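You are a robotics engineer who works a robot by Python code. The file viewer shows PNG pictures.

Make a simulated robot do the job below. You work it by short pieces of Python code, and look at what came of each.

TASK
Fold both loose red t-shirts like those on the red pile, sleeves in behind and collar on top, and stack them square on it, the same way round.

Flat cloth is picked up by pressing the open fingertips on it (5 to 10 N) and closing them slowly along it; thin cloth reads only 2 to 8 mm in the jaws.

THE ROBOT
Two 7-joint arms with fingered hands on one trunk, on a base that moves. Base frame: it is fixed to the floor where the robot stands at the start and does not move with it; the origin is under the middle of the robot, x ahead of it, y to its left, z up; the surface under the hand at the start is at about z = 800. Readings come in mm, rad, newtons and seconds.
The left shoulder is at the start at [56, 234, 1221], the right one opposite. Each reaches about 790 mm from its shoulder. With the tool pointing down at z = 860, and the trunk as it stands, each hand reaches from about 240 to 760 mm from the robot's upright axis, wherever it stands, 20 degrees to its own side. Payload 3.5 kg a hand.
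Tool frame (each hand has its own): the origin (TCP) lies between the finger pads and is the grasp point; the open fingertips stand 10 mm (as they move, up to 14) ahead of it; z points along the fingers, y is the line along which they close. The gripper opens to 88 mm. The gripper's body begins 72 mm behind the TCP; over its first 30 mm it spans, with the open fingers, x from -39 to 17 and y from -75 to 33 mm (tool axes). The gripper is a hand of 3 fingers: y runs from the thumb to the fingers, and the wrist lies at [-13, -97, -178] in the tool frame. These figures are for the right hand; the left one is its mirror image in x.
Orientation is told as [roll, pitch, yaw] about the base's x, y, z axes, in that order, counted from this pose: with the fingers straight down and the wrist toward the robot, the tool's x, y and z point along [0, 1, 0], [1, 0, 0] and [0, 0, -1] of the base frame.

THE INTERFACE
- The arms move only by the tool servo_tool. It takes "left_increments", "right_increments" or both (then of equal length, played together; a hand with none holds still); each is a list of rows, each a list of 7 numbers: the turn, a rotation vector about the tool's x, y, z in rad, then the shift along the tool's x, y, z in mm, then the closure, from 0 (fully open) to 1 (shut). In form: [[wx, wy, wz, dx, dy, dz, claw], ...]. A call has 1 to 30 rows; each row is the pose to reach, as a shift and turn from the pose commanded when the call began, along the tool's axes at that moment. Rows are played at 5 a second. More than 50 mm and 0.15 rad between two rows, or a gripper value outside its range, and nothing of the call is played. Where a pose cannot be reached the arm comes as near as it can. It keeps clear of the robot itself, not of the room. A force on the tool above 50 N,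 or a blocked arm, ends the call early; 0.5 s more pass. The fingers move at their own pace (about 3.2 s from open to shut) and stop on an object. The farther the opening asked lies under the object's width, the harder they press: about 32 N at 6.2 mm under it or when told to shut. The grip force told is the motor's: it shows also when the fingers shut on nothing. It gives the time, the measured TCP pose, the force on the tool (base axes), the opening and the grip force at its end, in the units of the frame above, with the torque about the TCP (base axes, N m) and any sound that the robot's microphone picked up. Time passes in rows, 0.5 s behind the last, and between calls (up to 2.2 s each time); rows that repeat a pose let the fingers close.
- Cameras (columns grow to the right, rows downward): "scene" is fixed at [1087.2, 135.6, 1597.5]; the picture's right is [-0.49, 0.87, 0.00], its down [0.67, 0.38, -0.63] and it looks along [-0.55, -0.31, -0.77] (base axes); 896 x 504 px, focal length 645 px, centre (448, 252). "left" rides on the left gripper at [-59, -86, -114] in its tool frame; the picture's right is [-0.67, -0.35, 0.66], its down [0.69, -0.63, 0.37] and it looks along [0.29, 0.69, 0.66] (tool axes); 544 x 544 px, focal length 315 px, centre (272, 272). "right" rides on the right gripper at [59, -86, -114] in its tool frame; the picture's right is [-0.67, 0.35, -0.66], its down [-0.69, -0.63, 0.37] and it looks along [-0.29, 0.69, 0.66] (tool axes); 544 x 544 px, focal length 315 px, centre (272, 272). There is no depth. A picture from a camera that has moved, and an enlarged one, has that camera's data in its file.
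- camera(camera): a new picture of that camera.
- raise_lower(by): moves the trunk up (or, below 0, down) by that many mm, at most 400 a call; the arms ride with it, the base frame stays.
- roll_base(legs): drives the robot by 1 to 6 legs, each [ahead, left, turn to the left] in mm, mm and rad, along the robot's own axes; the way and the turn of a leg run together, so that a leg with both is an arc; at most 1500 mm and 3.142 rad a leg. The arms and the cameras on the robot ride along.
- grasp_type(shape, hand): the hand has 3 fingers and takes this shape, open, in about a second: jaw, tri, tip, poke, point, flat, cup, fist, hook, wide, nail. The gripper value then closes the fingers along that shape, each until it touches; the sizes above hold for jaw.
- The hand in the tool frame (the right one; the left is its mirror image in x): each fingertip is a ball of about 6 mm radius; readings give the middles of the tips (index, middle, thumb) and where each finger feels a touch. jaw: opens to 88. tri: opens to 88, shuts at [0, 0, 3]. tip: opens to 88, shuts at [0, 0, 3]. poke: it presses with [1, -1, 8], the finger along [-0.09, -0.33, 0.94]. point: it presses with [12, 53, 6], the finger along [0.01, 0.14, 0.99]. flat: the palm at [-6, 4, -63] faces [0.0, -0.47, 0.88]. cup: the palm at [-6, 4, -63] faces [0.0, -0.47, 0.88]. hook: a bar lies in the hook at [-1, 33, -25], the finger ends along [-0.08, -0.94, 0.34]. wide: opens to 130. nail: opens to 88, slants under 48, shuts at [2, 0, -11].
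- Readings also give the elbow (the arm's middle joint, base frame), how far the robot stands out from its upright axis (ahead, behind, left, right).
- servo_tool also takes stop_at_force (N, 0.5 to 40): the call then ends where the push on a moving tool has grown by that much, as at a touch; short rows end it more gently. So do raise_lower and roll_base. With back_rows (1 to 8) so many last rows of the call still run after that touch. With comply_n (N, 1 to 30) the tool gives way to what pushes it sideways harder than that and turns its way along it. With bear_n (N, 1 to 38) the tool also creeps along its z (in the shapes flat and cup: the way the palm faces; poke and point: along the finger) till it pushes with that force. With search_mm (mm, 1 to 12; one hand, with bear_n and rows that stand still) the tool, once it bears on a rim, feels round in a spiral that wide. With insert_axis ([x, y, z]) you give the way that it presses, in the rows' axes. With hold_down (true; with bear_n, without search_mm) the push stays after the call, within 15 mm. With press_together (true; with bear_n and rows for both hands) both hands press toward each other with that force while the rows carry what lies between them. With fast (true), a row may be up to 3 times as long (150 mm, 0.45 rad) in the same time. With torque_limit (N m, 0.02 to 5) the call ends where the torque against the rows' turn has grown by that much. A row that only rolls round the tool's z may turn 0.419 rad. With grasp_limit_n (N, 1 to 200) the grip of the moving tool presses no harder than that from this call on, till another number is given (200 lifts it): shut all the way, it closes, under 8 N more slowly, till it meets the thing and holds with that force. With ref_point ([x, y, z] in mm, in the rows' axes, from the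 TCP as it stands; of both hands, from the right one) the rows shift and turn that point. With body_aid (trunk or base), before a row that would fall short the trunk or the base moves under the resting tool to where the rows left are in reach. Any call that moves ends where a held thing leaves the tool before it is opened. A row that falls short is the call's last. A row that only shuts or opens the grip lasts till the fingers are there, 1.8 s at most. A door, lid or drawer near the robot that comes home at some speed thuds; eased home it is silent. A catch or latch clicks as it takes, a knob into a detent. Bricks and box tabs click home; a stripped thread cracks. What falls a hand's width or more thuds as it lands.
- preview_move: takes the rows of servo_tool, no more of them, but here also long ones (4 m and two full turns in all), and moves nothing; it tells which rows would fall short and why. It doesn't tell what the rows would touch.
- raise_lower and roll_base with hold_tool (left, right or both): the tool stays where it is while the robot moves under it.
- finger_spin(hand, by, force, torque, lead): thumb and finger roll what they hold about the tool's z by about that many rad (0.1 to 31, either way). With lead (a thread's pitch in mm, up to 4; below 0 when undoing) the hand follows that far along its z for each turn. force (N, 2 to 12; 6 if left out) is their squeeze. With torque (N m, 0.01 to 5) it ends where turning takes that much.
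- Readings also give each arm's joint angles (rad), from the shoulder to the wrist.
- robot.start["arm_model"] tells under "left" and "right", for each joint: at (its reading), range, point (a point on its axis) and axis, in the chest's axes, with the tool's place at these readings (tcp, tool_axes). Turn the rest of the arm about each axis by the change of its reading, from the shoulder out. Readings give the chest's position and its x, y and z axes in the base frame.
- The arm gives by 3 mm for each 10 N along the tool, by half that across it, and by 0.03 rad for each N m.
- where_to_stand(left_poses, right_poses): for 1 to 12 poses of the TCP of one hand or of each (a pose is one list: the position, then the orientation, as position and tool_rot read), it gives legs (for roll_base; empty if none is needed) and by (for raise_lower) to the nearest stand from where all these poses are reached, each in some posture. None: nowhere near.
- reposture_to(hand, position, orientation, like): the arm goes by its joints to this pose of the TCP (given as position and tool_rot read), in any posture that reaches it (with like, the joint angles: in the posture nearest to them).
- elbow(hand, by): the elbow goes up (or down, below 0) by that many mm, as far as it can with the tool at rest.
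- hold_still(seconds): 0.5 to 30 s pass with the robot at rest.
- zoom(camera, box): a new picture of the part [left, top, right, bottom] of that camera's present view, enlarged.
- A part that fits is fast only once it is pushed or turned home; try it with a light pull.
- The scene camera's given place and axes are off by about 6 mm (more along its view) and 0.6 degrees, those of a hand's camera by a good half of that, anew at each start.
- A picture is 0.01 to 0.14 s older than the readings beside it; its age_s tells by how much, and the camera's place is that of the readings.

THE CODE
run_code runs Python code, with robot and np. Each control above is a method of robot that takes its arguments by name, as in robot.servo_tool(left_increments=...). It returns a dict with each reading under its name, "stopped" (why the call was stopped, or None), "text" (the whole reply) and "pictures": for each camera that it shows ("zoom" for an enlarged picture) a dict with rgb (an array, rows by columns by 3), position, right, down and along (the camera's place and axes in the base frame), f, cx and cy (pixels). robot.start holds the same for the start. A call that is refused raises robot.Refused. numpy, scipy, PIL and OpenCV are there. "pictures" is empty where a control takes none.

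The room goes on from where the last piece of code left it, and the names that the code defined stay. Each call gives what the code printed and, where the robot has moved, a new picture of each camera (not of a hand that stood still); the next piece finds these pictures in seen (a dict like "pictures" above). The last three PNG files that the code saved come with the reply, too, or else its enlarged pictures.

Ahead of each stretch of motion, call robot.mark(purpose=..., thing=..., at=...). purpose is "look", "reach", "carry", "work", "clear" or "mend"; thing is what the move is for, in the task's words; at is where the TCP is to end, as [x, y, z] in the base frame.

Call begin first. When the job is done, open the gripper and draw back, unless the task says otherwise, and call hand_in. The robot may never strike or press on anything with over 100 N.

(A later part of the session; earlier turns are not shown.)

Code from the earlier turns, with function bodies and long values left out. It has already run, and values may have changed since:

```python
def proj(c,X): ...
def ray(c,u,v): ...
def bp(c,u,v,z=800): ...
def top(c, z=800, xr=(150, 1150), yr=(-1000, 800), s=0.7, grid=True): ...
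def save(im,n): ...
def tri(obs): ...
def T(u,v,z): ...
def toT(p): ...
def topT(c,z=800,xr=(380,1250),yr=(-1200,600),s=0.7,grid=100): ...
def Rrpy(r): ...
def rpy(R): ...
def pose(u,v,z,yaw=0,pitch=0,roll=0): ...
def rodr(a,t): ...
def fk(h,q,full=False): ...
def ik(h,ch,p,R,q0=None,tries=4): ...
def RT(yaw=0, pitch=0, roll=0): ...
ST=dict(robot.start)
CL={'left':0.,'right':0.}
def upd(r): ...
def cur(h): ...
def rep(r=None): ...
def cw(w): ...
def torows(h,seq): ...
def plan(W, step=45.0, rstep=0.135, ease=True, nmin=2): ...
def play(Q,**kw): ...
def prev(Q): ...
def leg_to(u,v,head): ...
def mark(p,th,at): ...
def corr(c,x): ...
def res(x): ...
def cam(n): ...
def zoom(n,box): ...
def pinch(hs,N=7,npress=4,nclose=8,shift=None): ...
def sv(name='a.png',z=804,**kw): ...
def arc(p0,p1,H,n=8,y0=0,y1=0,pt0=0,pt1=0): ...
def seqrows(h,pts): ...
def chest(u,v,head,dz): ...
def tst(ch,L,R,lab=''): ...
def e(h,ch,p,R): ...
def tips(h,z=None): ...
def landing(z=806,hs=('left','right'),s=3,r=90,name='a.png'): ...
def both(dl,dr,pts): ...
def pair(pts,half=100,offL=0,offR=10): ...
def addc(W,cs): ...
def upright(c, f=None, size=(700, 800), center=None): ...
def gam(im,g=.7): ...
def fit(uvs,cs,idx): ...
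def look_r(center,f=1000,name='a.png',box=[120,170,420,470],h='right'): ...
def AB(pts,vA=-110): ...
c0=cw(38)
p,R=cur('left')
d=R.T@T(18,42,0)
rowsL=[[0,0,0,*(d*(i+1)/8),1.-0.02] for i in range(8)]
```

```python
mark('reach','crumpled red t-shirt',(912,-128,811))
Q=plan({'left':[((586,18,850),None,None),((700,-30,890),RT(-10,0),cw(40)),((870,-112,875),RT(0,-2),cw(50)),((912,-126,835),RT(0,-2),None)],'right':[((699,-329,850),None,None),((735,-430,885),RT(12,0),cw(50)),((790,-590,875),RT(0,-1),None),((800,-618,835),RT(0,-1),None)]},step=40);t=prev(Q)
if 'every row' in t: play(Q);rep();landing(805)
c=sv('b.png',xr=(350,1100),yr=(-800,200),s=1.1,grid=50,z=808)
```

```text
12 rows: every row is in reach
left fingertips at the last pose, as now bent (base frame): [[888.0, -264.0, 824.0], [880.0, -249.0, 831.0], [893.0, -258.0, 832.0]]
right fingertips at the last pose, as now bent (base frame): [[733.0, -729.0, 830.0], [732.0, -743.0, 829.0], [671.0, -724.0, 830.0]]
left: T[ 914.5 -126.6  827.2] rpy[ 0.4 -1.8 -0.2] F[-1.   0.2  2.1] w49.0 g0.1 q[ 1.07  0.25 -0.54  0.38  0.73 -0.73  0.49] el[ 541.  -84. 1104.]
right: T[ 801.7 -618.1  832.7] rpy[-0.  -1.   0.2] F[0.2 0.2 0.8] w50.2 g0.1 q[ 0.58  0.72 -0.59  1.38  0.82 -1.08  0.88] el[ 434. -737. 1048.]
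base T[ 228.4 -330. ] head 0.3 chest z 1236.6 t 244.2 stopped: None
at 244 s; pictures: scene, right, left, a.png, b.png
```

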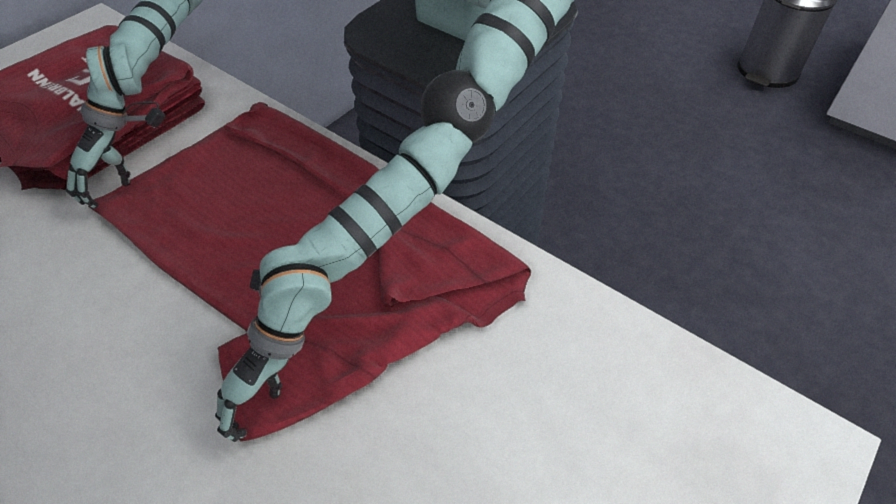

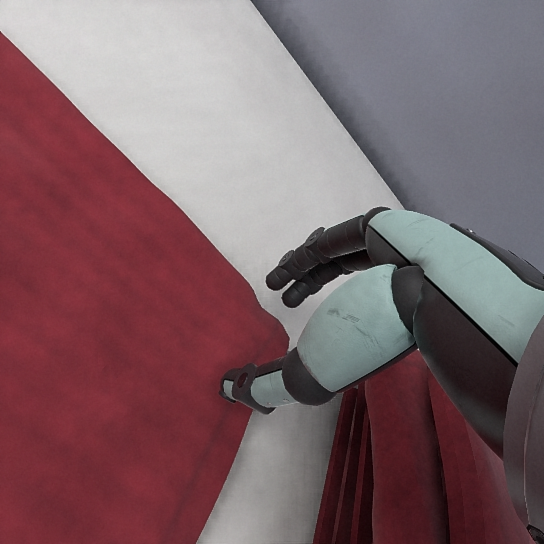

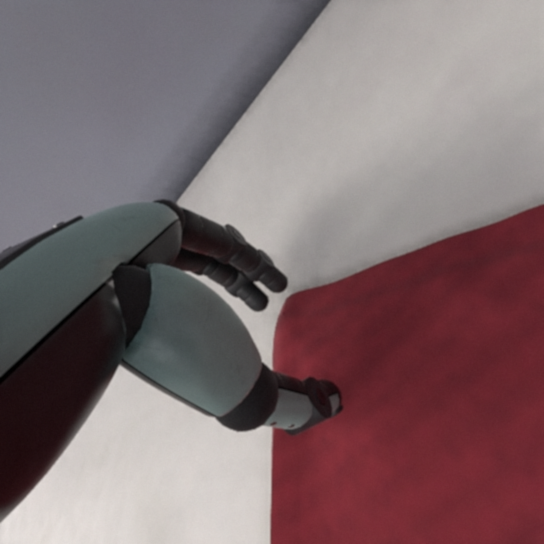

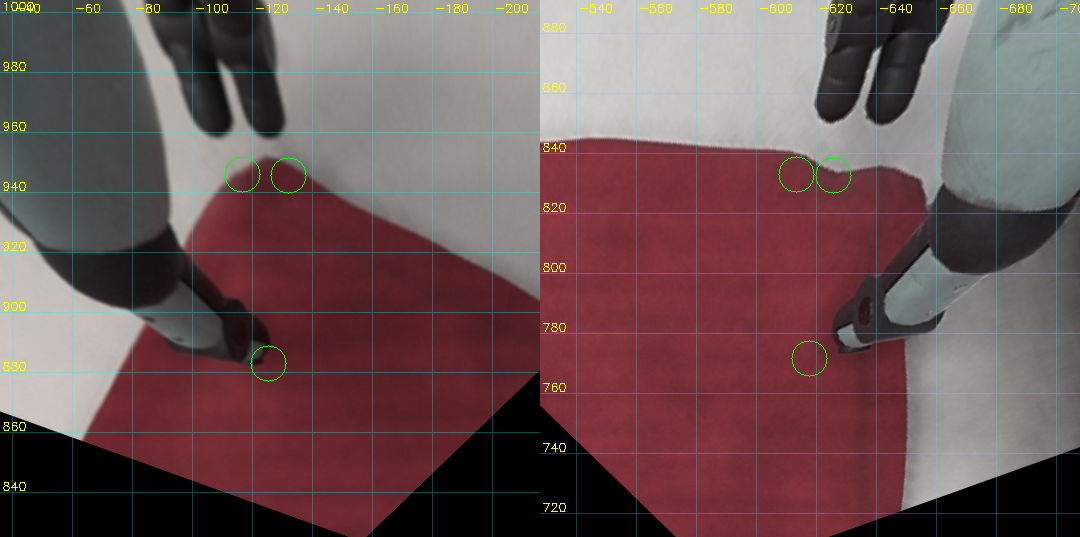

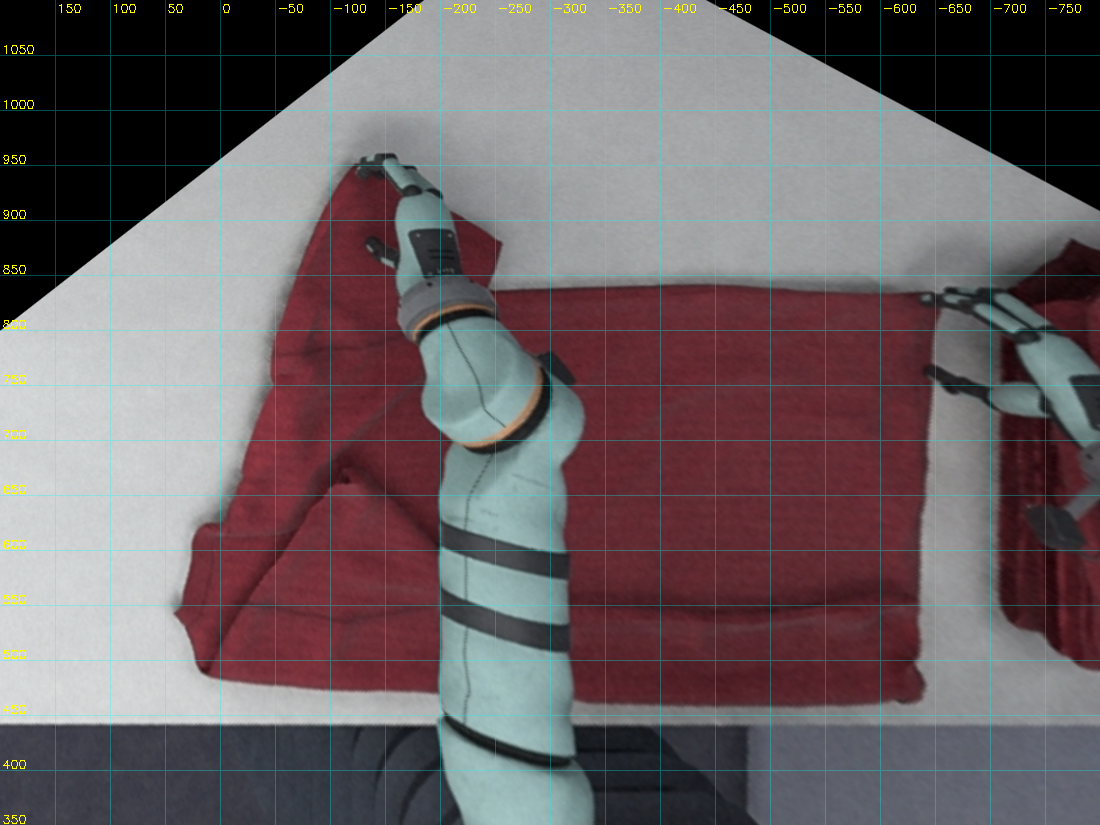

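```python
play(plan({'left':[((906,-127,816),RT(0,-2),None)],'right':[((794,-616,816),RT(0,-1.5),None)]},step=15))
r=pinch(['left','right'],N=8,npress=5,nclose=10,shift={'left':0,'right':-5});rep();print(ST['left_fingertips'],ST['right_fingertips'])
c=sv(xr=(350,1100),yr=(-800,200),s=1.1,grid=50,z=808)
```

```text
left: T[ 903.6 -125.7  810.6] rpy[-0.1 -2.4 -0.1] F[-0.2 -0.4  8. ] w5.8 g32.1 q[ 1.02  0.26 -0.55  0.42  0.7  -0.7   0.52] el[ 533.  -78. 1090.]
right: T[ 789.5 -614.9  810. ] rpy[ 0.1 -1.7 -0.2] F[2.1 0.7 9. ] w7.4 g32.1 q[ 0.54  0.69 -0.6   1.37  0.74 -1.02  0.89] el[ 424. -732. 1036.]
base T[ 228.4 -330. ] head 0.3 chest z 1236.6 t 252.8 stopped: None
[[-5.8, 9.6, 3.0], [8.0, 5.4, 1.1], [-2.2, -3.1, 0.0]] [[4.7, 9.2, 3.5], [-9.9, 9.5, 2.6], [0.2, -4.5, -0.1]]
at 253 s; pictures: scene, right, left, a.png
```

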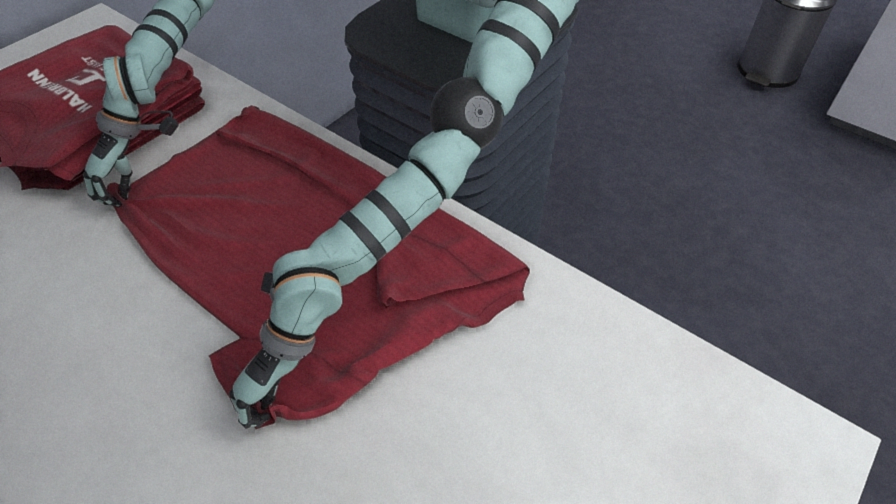

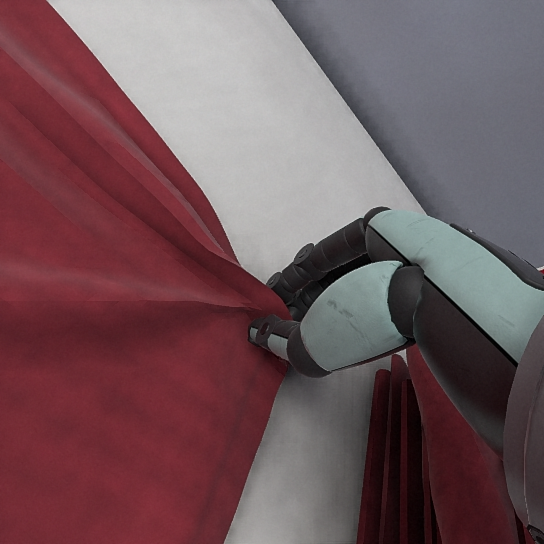

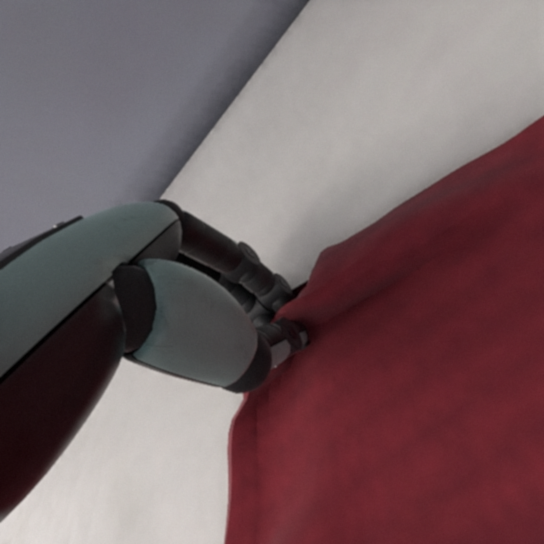

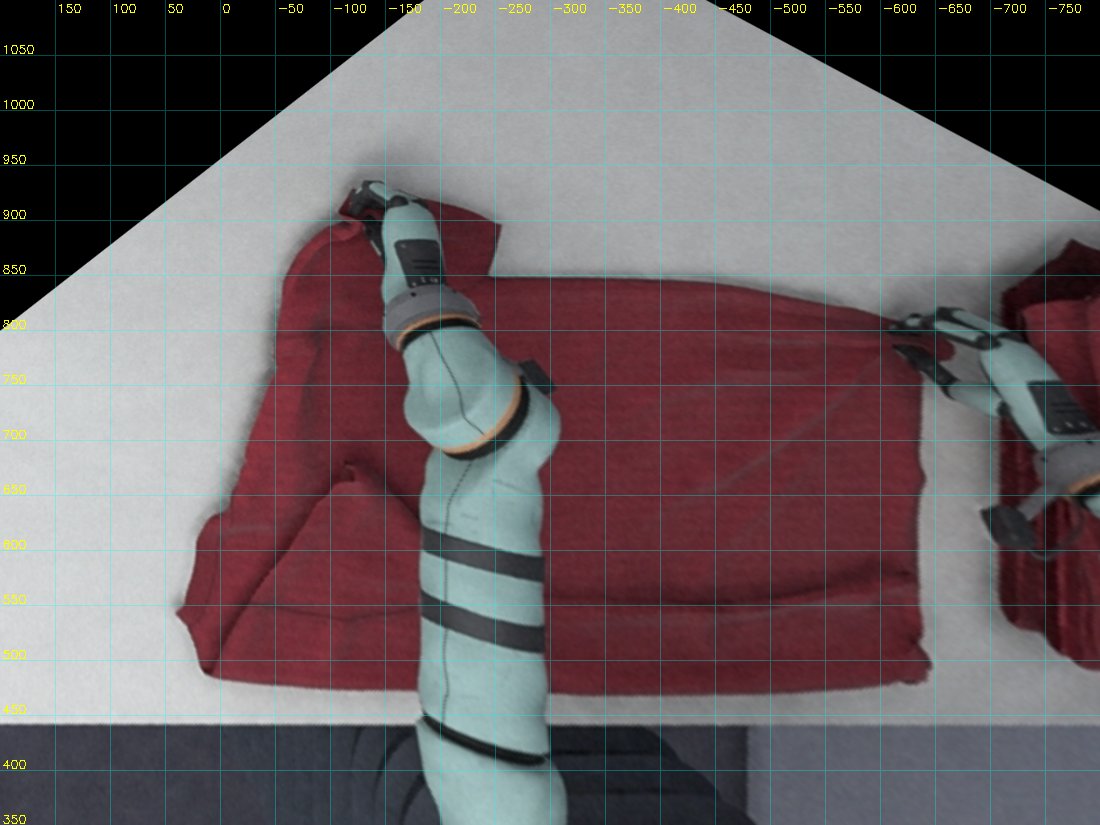

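```python
mark('work','crumpled red t-shirt',(690,-120,1055))
Q=plan({'left':[((892,-126,860),RT(0,-4),None),((840,-124,945),RT(0,-6),None),((765,-122,1018),RT(0,-8),None),((690,-120,1058),RT(0,-10),None)],
        'right':[((783,-615,835),RT(0,-3),None),((755,-614,875),RT(0,-6),None),((715,-612,912),RT(0,-8),None),((672,-608,935),RT(0,-10),None)]},step=28);t=prev(Q)
if 'every row' in t:
    play(Q);rep();save(gam(zoom('scene',[290,190,560,400])['rgb'],.8),'z1.png')
```

```text
14 rows: every row is in reach
left fingertips at the last pose, as now bent (base frame): [[675.0, -228.0, 1054.0], [672.0, -215.0, 1056.0], [663.0, -223.0, 1055.0]]
right fingertips at the last pose, as now bent (base frame): [[585.0, -698.0, 930.0], [583.0, -713.0, 931.0], [571.0, -700.0, 931.0]]
left: T[ 691.1 -121.3 1055.6] rpy[-0.1 -9.6  0.3] F[0.2 0.7 1.2] w1.0 g32.2 q[ 0.53  0.59 -0.24  2.27  1.15 -2.21  1.44] el[ 425.   56. 1026.]
right: T[ 672.3 -608.5  931.5] rpy[-0.2 -9.6  0. ] F[2.  0.6 0.9] w5.5 g32.0 q[ 0.2   0.94 -0.38  2.18  0.75 -1.4   1.24] el[ 327. -803. 1055.]
base T[ 228.4 -330. ] head 0.3 chest z 1236.4 t 256.7 stopped: None
at 257 s; pictures: scene, right, left, z1.png
```

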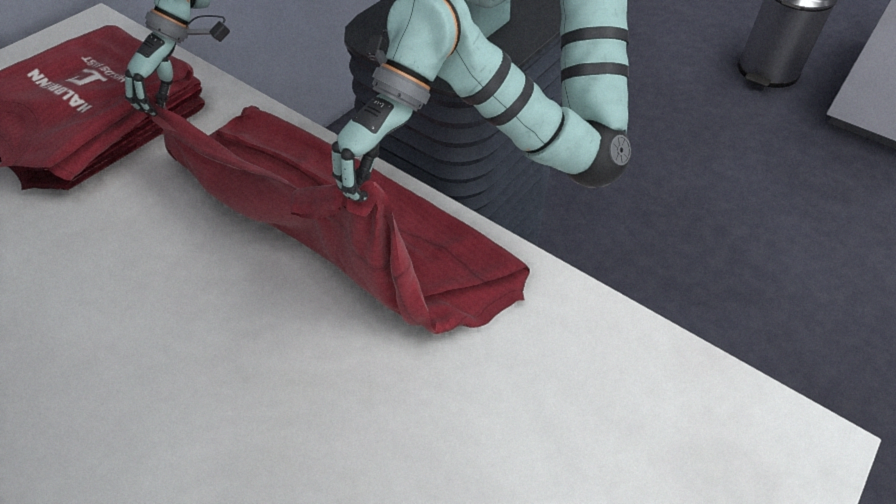

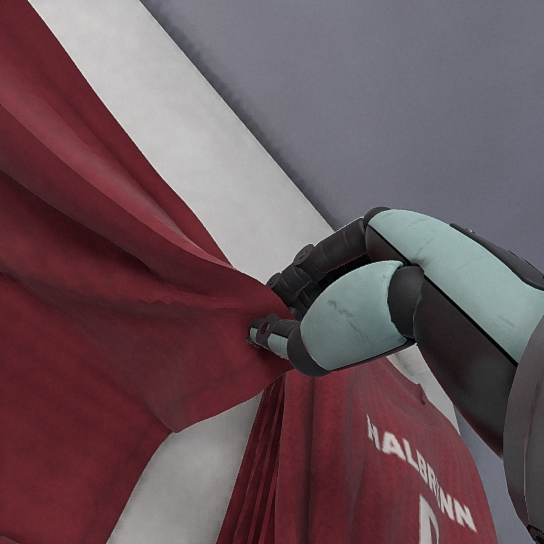

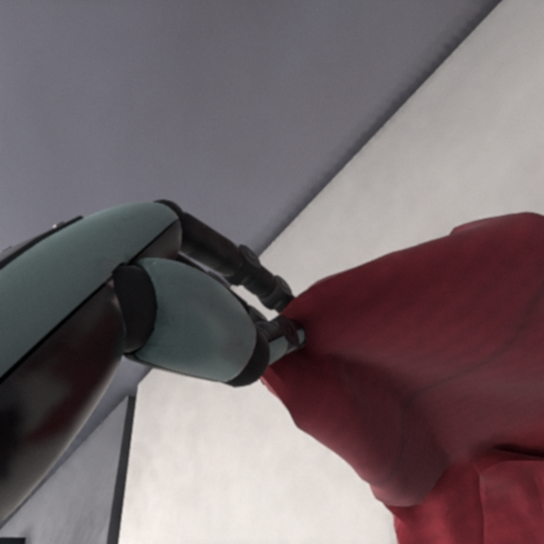

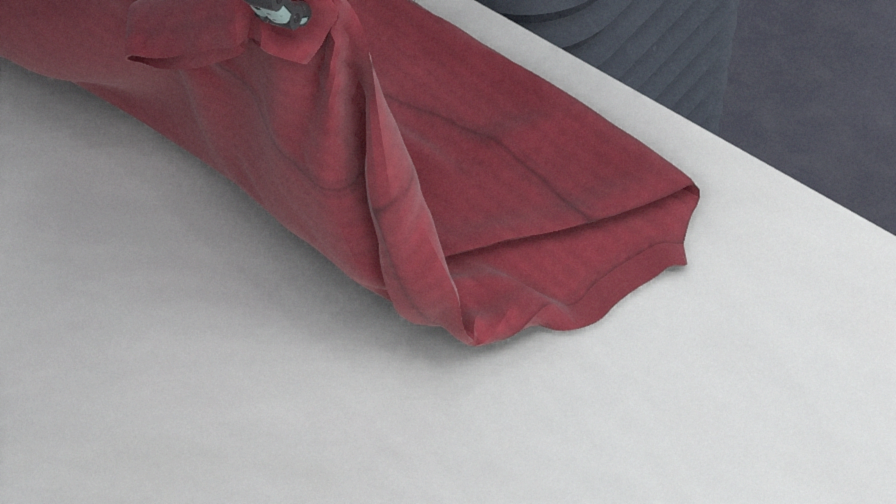

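```python
Q=plan({'left':[((690,-108,1140),RT(0,-22),None)],'right':[((672,-596,1015),RT(0,-18),None)]},step=28);t=prev(Q)
if 'every row' in t:
    play(Q);rep();save(gam(zoom('scene',[290,170,560,400])['rgb'],.8),'z1.png')
```

```text
5 rows: every row is in reach
left fingertips at the last pose, as now bent (base frame): [[676.0, -215.0, 1140.0], [672.0, -198.0, 1140.0], [666.0, -209.0, 1140.0]]
right fingertips at the last pose, as now bent (base frame): [[586.0, -685.0, 1015.0], [584.0, -699.0, 1015.0], [573.0, -687.0, 1013.0]]
left: T[ 690.2 -107.9 1140.2] rpy[  0.2 -22.   -0.2] F[-0.6 -0.5  0.4] w0.7 g32.2 q[ 0.61  0.65 -0.13  2.4   1.19 -2.24  1.45] el[ 443.   69. 1052.]
right: T[ 672.  -595.7 1015.2] rpy[  0.3 -18.   -0.1] F[ 0.1  0.5 -0.4] w5.5 g31.9 q[ 0.24  0.99 -0.29  2.37  0.81 -1.54  1.36] el[ 339. -812. 1072.]
base T[ 228.4 -330. ] head 0.3 chest z 1237.0 t 258.6 stopped: None
at 259 s; pictures: scene, right, left, z1.png
```

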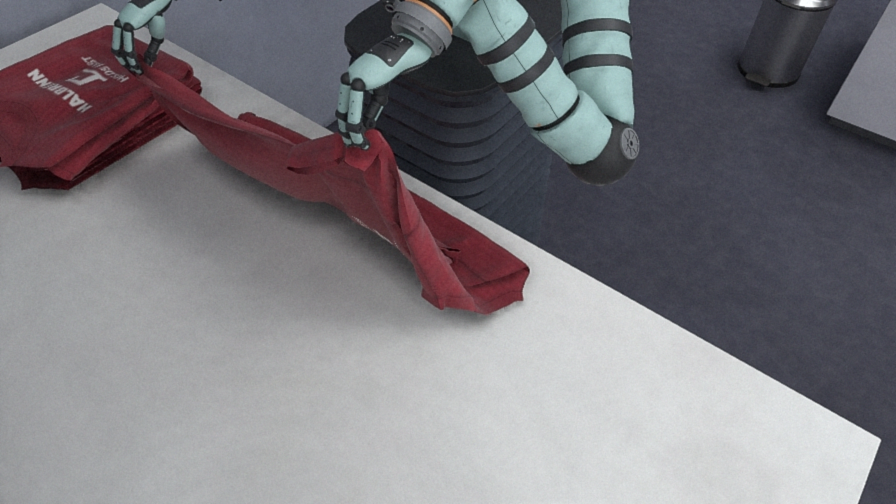

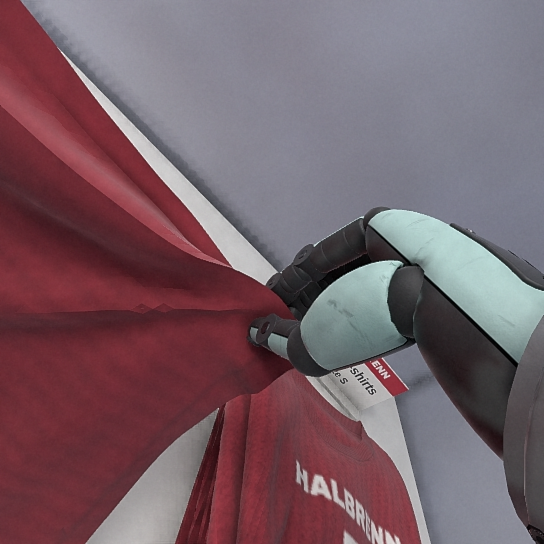

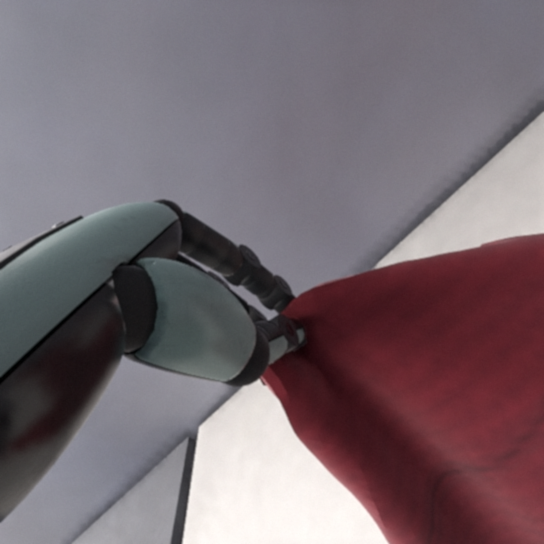

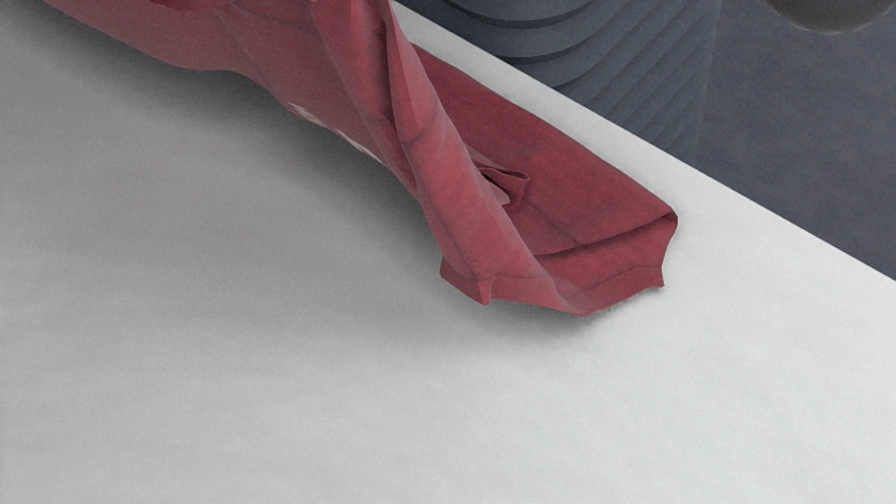

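```python
mark('mend','crumpled red t-shirt',(670,-80,1140))
for yw in (65,50,40):
    Q=plan({'left':[((672,-75,1140),RT(yw,-8),None)],'right':[((660,-562,1015),RT(0,-18),None)]},step=28);t=prev(Q)
    if 'every row' in t:
        play(Q);rep();save(gam(zoom('scene',[290,150,560,380])['rgb'],.8),'z1.png');break
```

```text
10 rows: every row is in reach
left fingertips at the last pose, as now bent (base frame): [[663.0, -168.0, 1137.0], [646.0, -165.0, 1139.0], [654.0, -175.0, 1140.0]]
right fingertips at the last pose, as now bent (base frame): [[579.0, -650.0, 1014.0], [577.0, -664.0, 1014.0], [566.0, -652.0, 1013.0]]
left: T[ 672.6  -74.9 1140.5] rpy[-0.4 -8.2 65.1] F[-1.3 -1.4 -0.3] w1.2 g32.4 q[ 2.32  1.   -2.19  2.08  2.1  -1.84  3.02] el[ 471.   26. 1455.]
right: T[ 659.4 -561.5 1014.9] rpy[ -0.2 -18.2   0. ] F[1.  0.9 0.2] w5.5 g31.7 q[ 0.3   0.89 -0.38  2.43  0.78 -1.72  1.44] el[ 355. -791. 1050.]
base T[ 228.4 -329.9] head 0.3 chest z 1235.7 t 261.7 stopped: None
at 262 s; pictures: scene, right, left, z1.png
```

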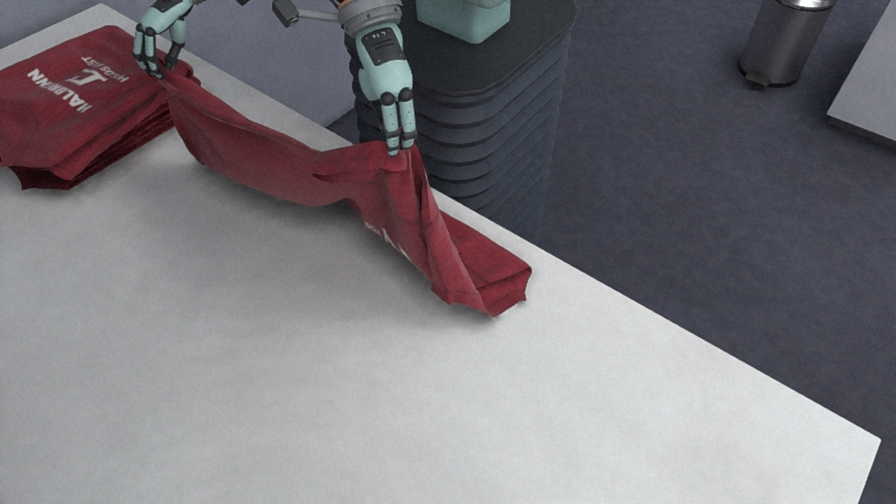

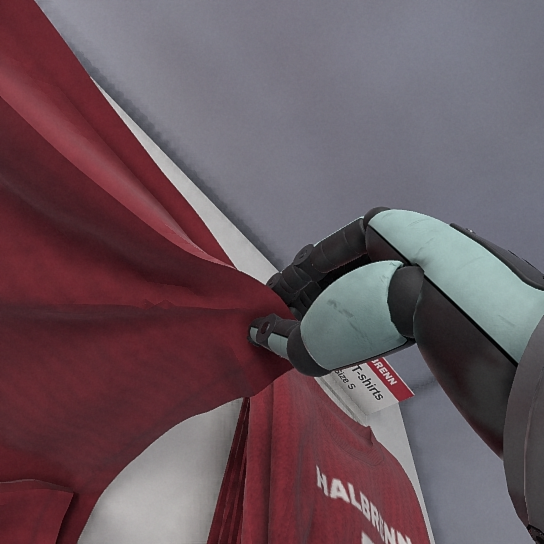

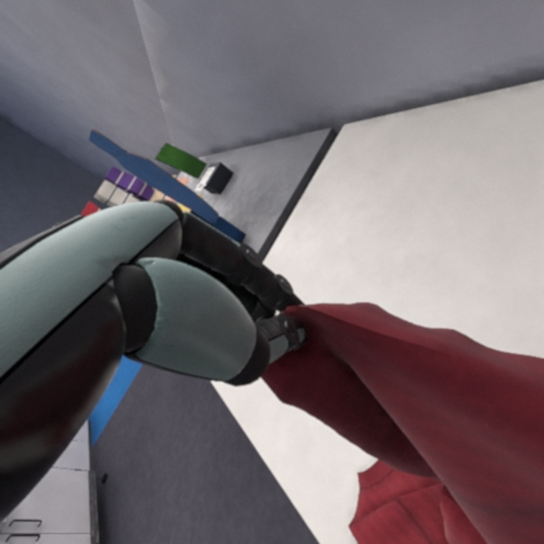

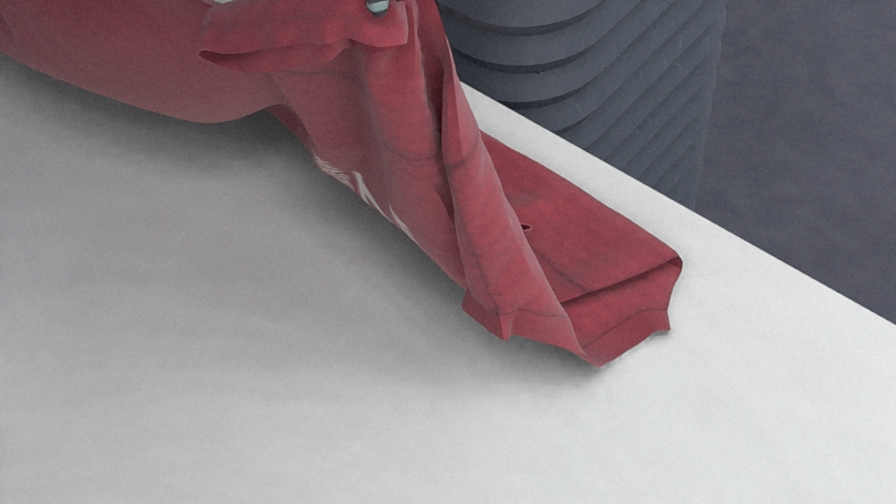

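```python
mark('mend','crumpled red t-shirt',(900,-120,935))
Q=plan({'left':[((760,-45,1112),RT(35,-15),None),((835,-30,1055),RT(10,-22),None),((885,-60,995),RT(0,-25),None),((902,-118,935),RT(0,-22),None)],
        'right':[((735,-528,990),RT(0,-20),None),((795,-514,938),RT(0,-22),None),((832,-545,885),RT(0,-22),None),((848,-604,838),RT(0,-20),None)]},step=24);t=prev(Q)
if 'every row' in t:
    n=len(Q['left']);k=int(n*.55)
    play({h:q[:k] for h,q in Q.items()});rep();save(gam(zoom('scene',[250,170,560,420])['rgb'],.8),'z1.png');Qrest={h:q[k:] for h,q in Q.items()}
```

```text
17 rows: every row is in reach
left fingertips at the last pose, as now bent (base frame): [[882.0, -257.0, 933.0], [879.0, -242.0, 933.0], [872.0, -250.0, 933.0]]
right fingertips at the last pose, as now bent (base frame): [[759.0, -720.0, 837.0], [757.0, -734.0, 837.0], [746.0, -722.0, 836.0]]
left: T[ 834.8  -28.8 1051.6] rpy[  0.  -21.6  10.1] F[ 1.  -0.8  0.5] w1.2 g31.9 q[ 1.74  1.21 -1.99  1.8   0.71 -0.95  2.12] el[ 484.  111. 1332.]
right: T[ 796.6 -515.2  935.9] rpy[ -0.3 -21.7   0.4] F[1.2 0.3 1.2] w5.5 g31.9 q[ 0.55  0.65 -0.62  1.81  0.39 -1.27  1.3 ] el[ 428. -722. 1031.]
base T[ 228.4 -330. ] head 0.3 chest z 1236.6 t 264.8 stopped: None
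at 265 s; pictures: scene, right, left, z1.png
```

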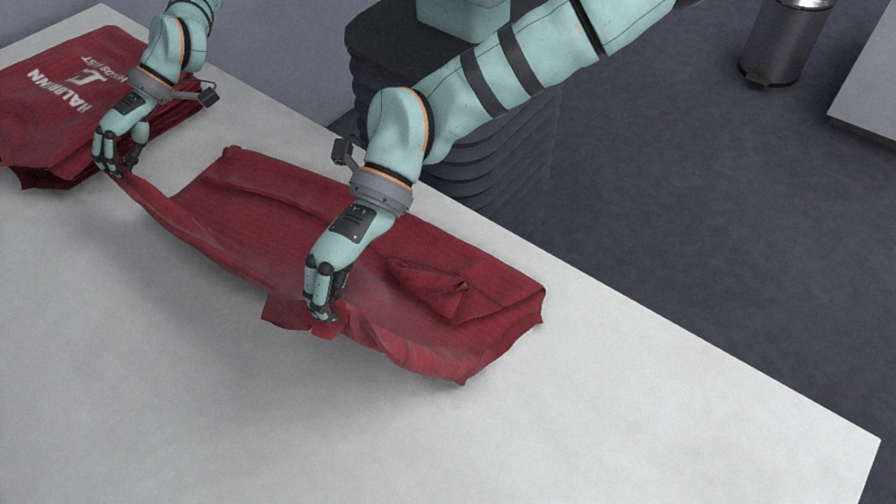

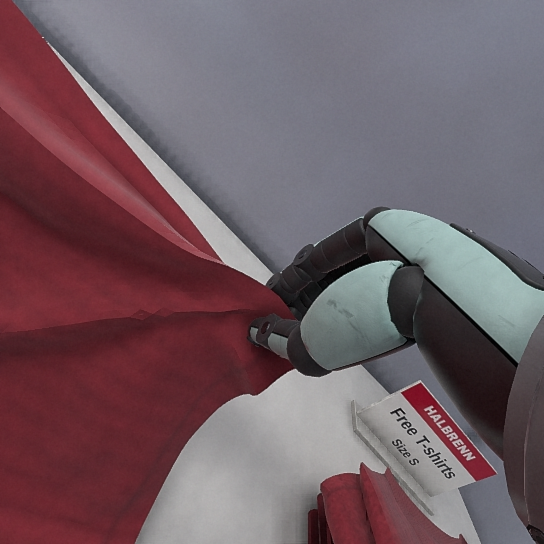

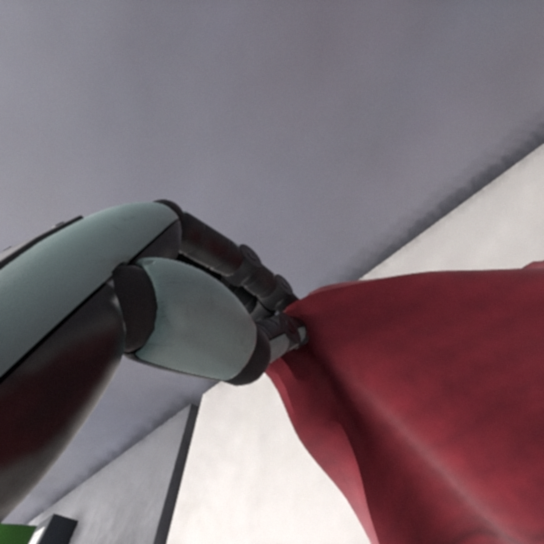

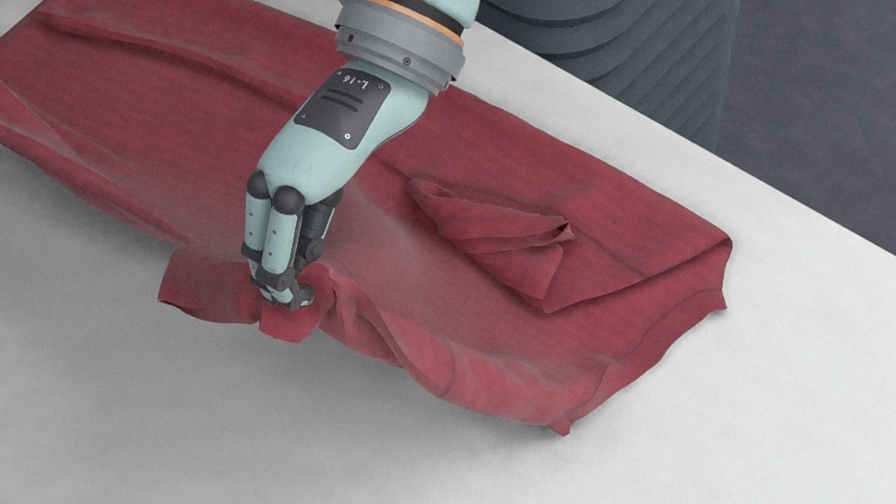

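```python
play(Qrest);rep();save(gam(zoom('scene',[230,190,560,450])['rgb'],.8),'z1.png');c=sv(xr=(350,1100),yr=(-800,200),s=1.1,grid=50,z=808)
```

```text
left: T[ 901.9 -119.2  935.7] rpy[  0.1 -22.3  -0.2] F[-0.5 -0.9  1.3] w1.2 g32.1 q[ 1.48  0.78 -1.93  1.31  0.43 -0.71  2.16] el[ 552.   28. 1237.]
right: T[ 847.6 -603.7  838.2] rpy[ -0.  -20.2  -0.1] F[-0.9  1.8  0.5] w5.5 g32.7 q[ 0.61  0.71 -0.73  1.31  0.28 -0.7   1.18] el[ 439. -730. 1046.]
base T[ 228.4 -330. ] head 0.3 chest z 1236.0 t 267.5 stopped: None
at 268 s; pictures: scene, right, left, z1.png, a.png
```

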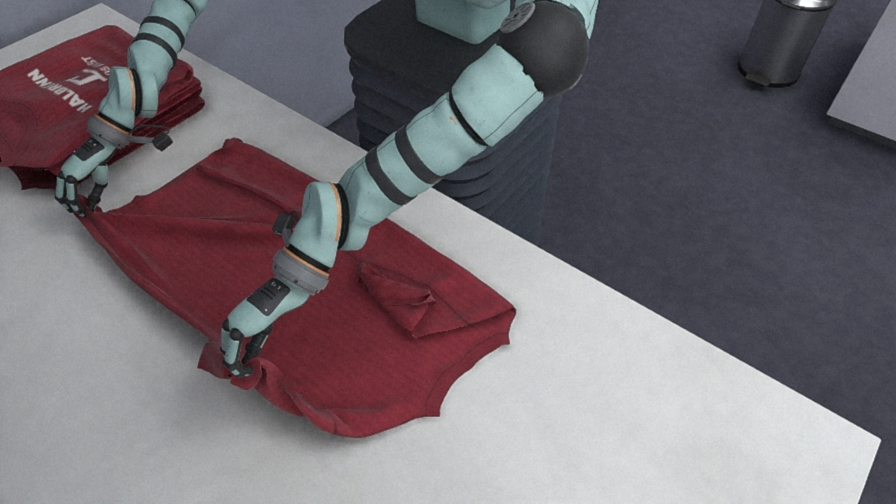

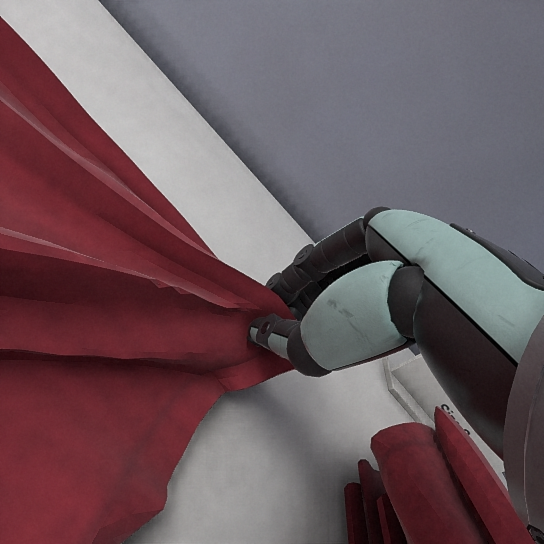

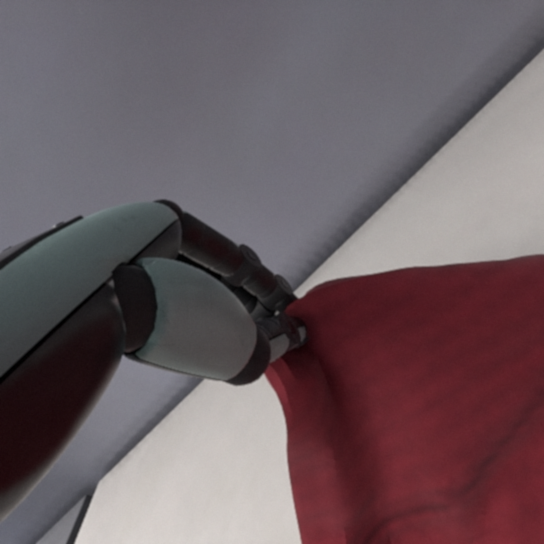

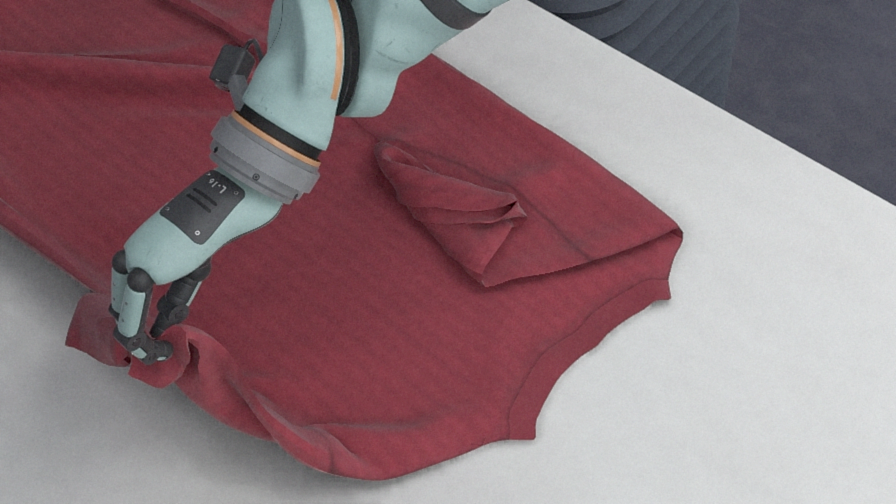

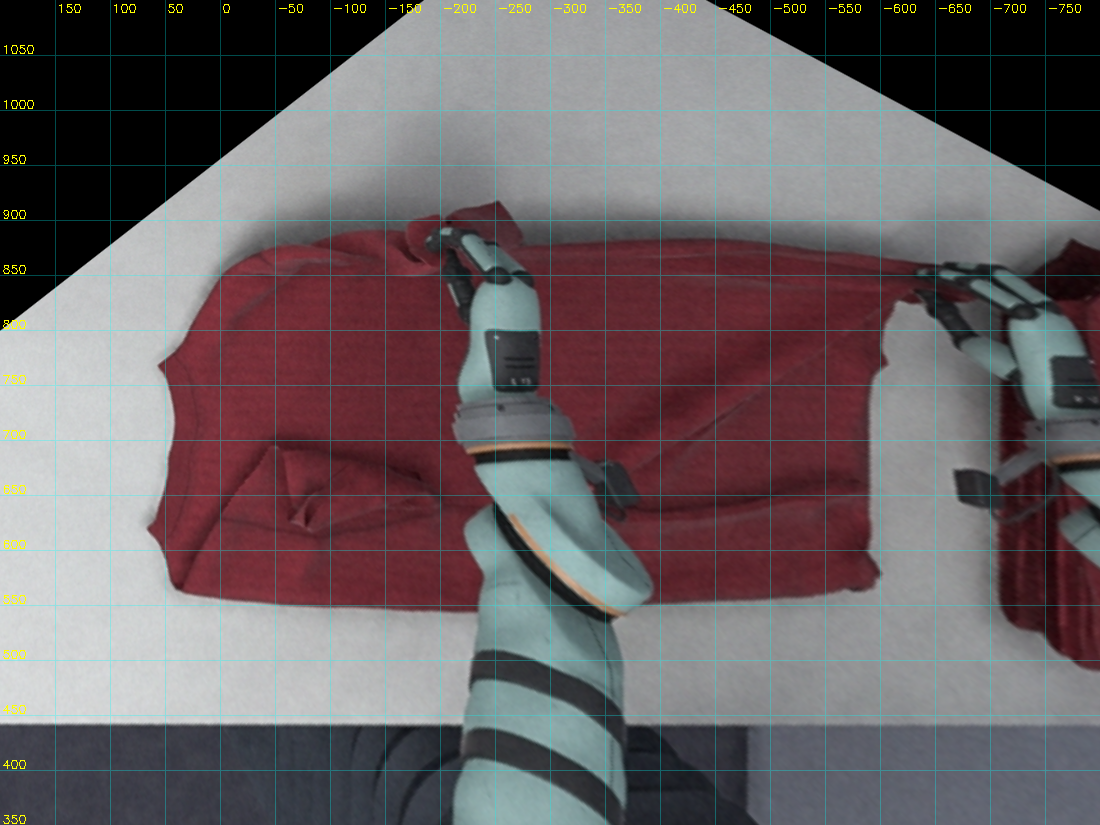

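```python
save(gam(zoom('scene',[60,110,280,260])['rgb'],.8),'z1.png');save(gam(zoom('right',[0,280,264,544])['rgb'],.7),'z2.png')
```

```text
at 268 s; pictures: z1.png, z2.png
```

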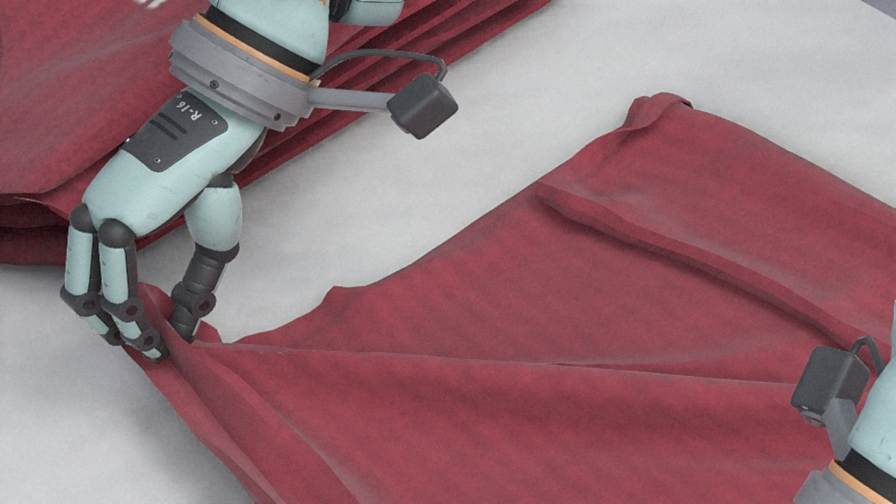

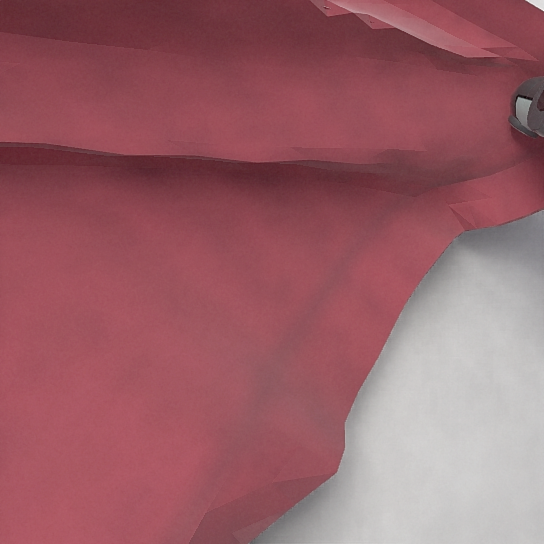

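```python
rep()
sv()
```

```text
left: T[ 901.9 -119.2  935.7] rpy[  0.1 -22.3  -0.2] F[-0.5 -0.9  1.3] w1.2 g32.1 q[ 1.48  0.78 -1.93  1.31  0.43 -0.71  2.16] el[ 552.   28. 1237.]
right: T[ 847.6 -603.7  838.2] rpy[ -0.  -20.2  -0.1] F[-0.9  1.8  0.5] w5.5 g32.7 q[ 0.61  0.71 -0.73  1.31  0.28 -0.7   1.18] el[ 439. -730. 1046.]
base T[ 228.4 -330. ] head 0.3 chest z 1236.0 t 267.5 stopped: None
at 268 s; pictures: a.png
```

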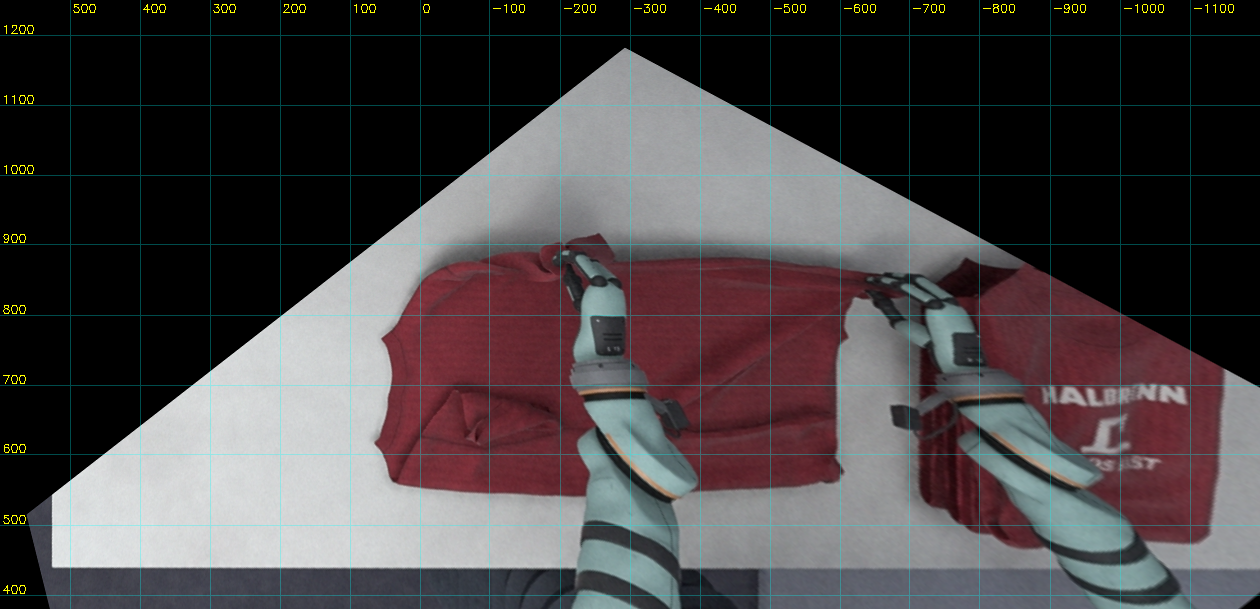

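```python
save(cam('left')['rgb'],'a.png');save(cam('right')['rgb'],'b.png')
sv('c.png',xr=(450,1000),yr=(-720,120),s=1.6,grid=50,z=808)
```

```text
at 268 s; pictures: a.png, b.png, c.png
```

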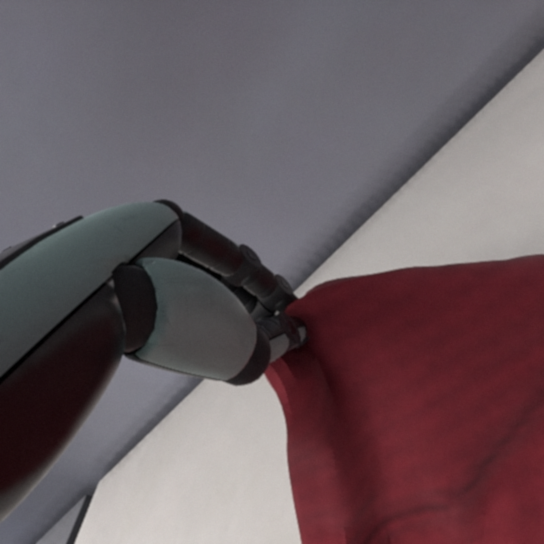

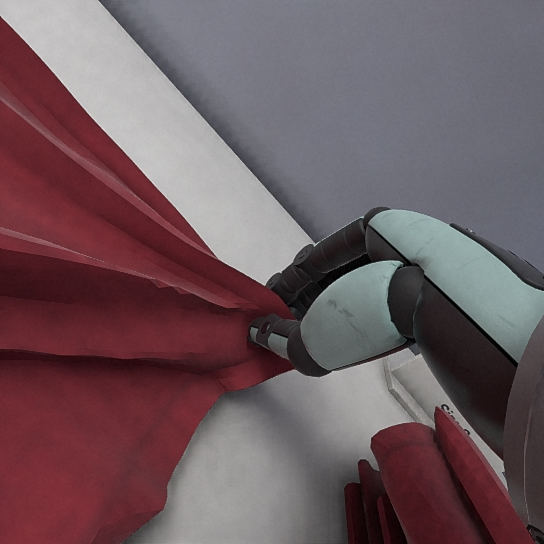

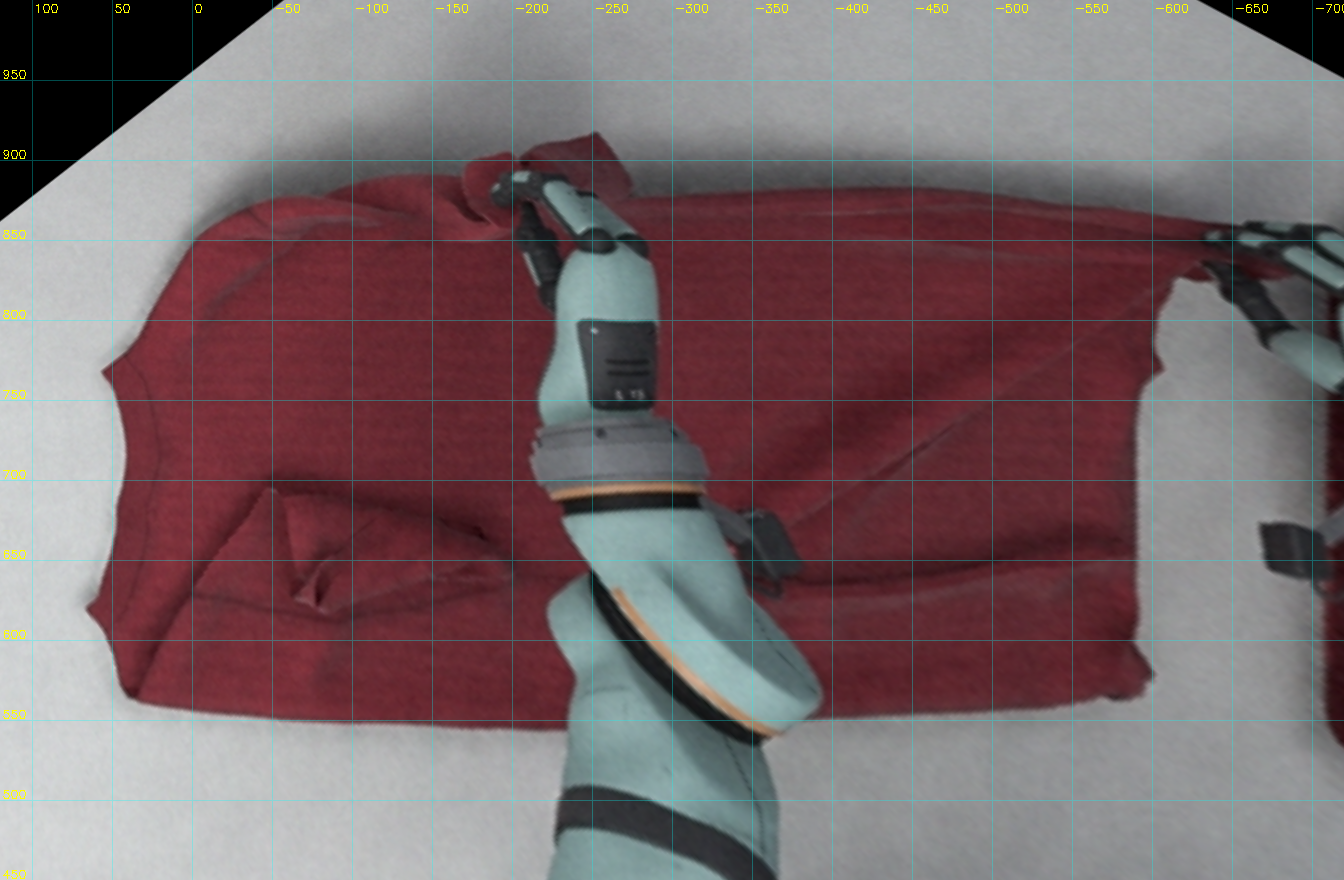

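```python
W={'left':[((865,-114,968),RT(0,-17),None),((805,-109,975),RT(0,-12),None),((735,-106,945),RT(0,-7),None),((685,-105,888),RT(0,-3),None),((660,-105,842),RT(0,0),None)],
   'right':[((838,-592,850),RT(0,-16),None),((820,-580,858),RT(0,-12),None),((798,-574,854),RT(0,-9),None),((781,-571,843),RT(0,-6),None),((771,-570,830),RT(0,-4),None)]}
Q=plan(W,step=35);t=prev(Q)
if 'every row' in t:
    mark('work','far side and sleeve of the second t-shirt',(660,-105,842));play(Q);rep()
    sv('c.png',xr=(450,1000),yr=(-720,120),s=1.6,grid=50,z=808)
```

```text
11 rows: every row is in reach
left fingertips at the last pose, as now bent (base frame): [[646.0, -209.0, 839.0], [643.0, -194.0, 841.0], [636.0, -203.0, 843.0]]
right fingertips at the last pose, as now bent (base frame): [[688.0, -674.0, 828.0], [686.0, -687.0, 828.0], [674.0, -676.0, 830.0]]
left: T[ 659.5 -104.7  843.3] rpy[-0.3  0.3 -0.1] F[-0.  -1.9  2.1] w1.2 g31.3 q[ 1.4   1.02 -2.08  2.01  0.54 -1.04  2.33] el[ 510.   96. 1236.]
right: T[ 770.4 -569.2  830.4] rpy[ 0.3 -3.8  0. ] F[0.9 0.3 0.9] w5.5 g32.1 q[ 0.58  0.78 -0.78  1.57  0.68 -1.11  1.21] el[ 429. -748. 1053.]
base T[ 228.4 -329.9] head 0.3 chest z 1236.1 t 270.6 stopped: None
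at 271 s; pictures: scene, right, left, c.png
```

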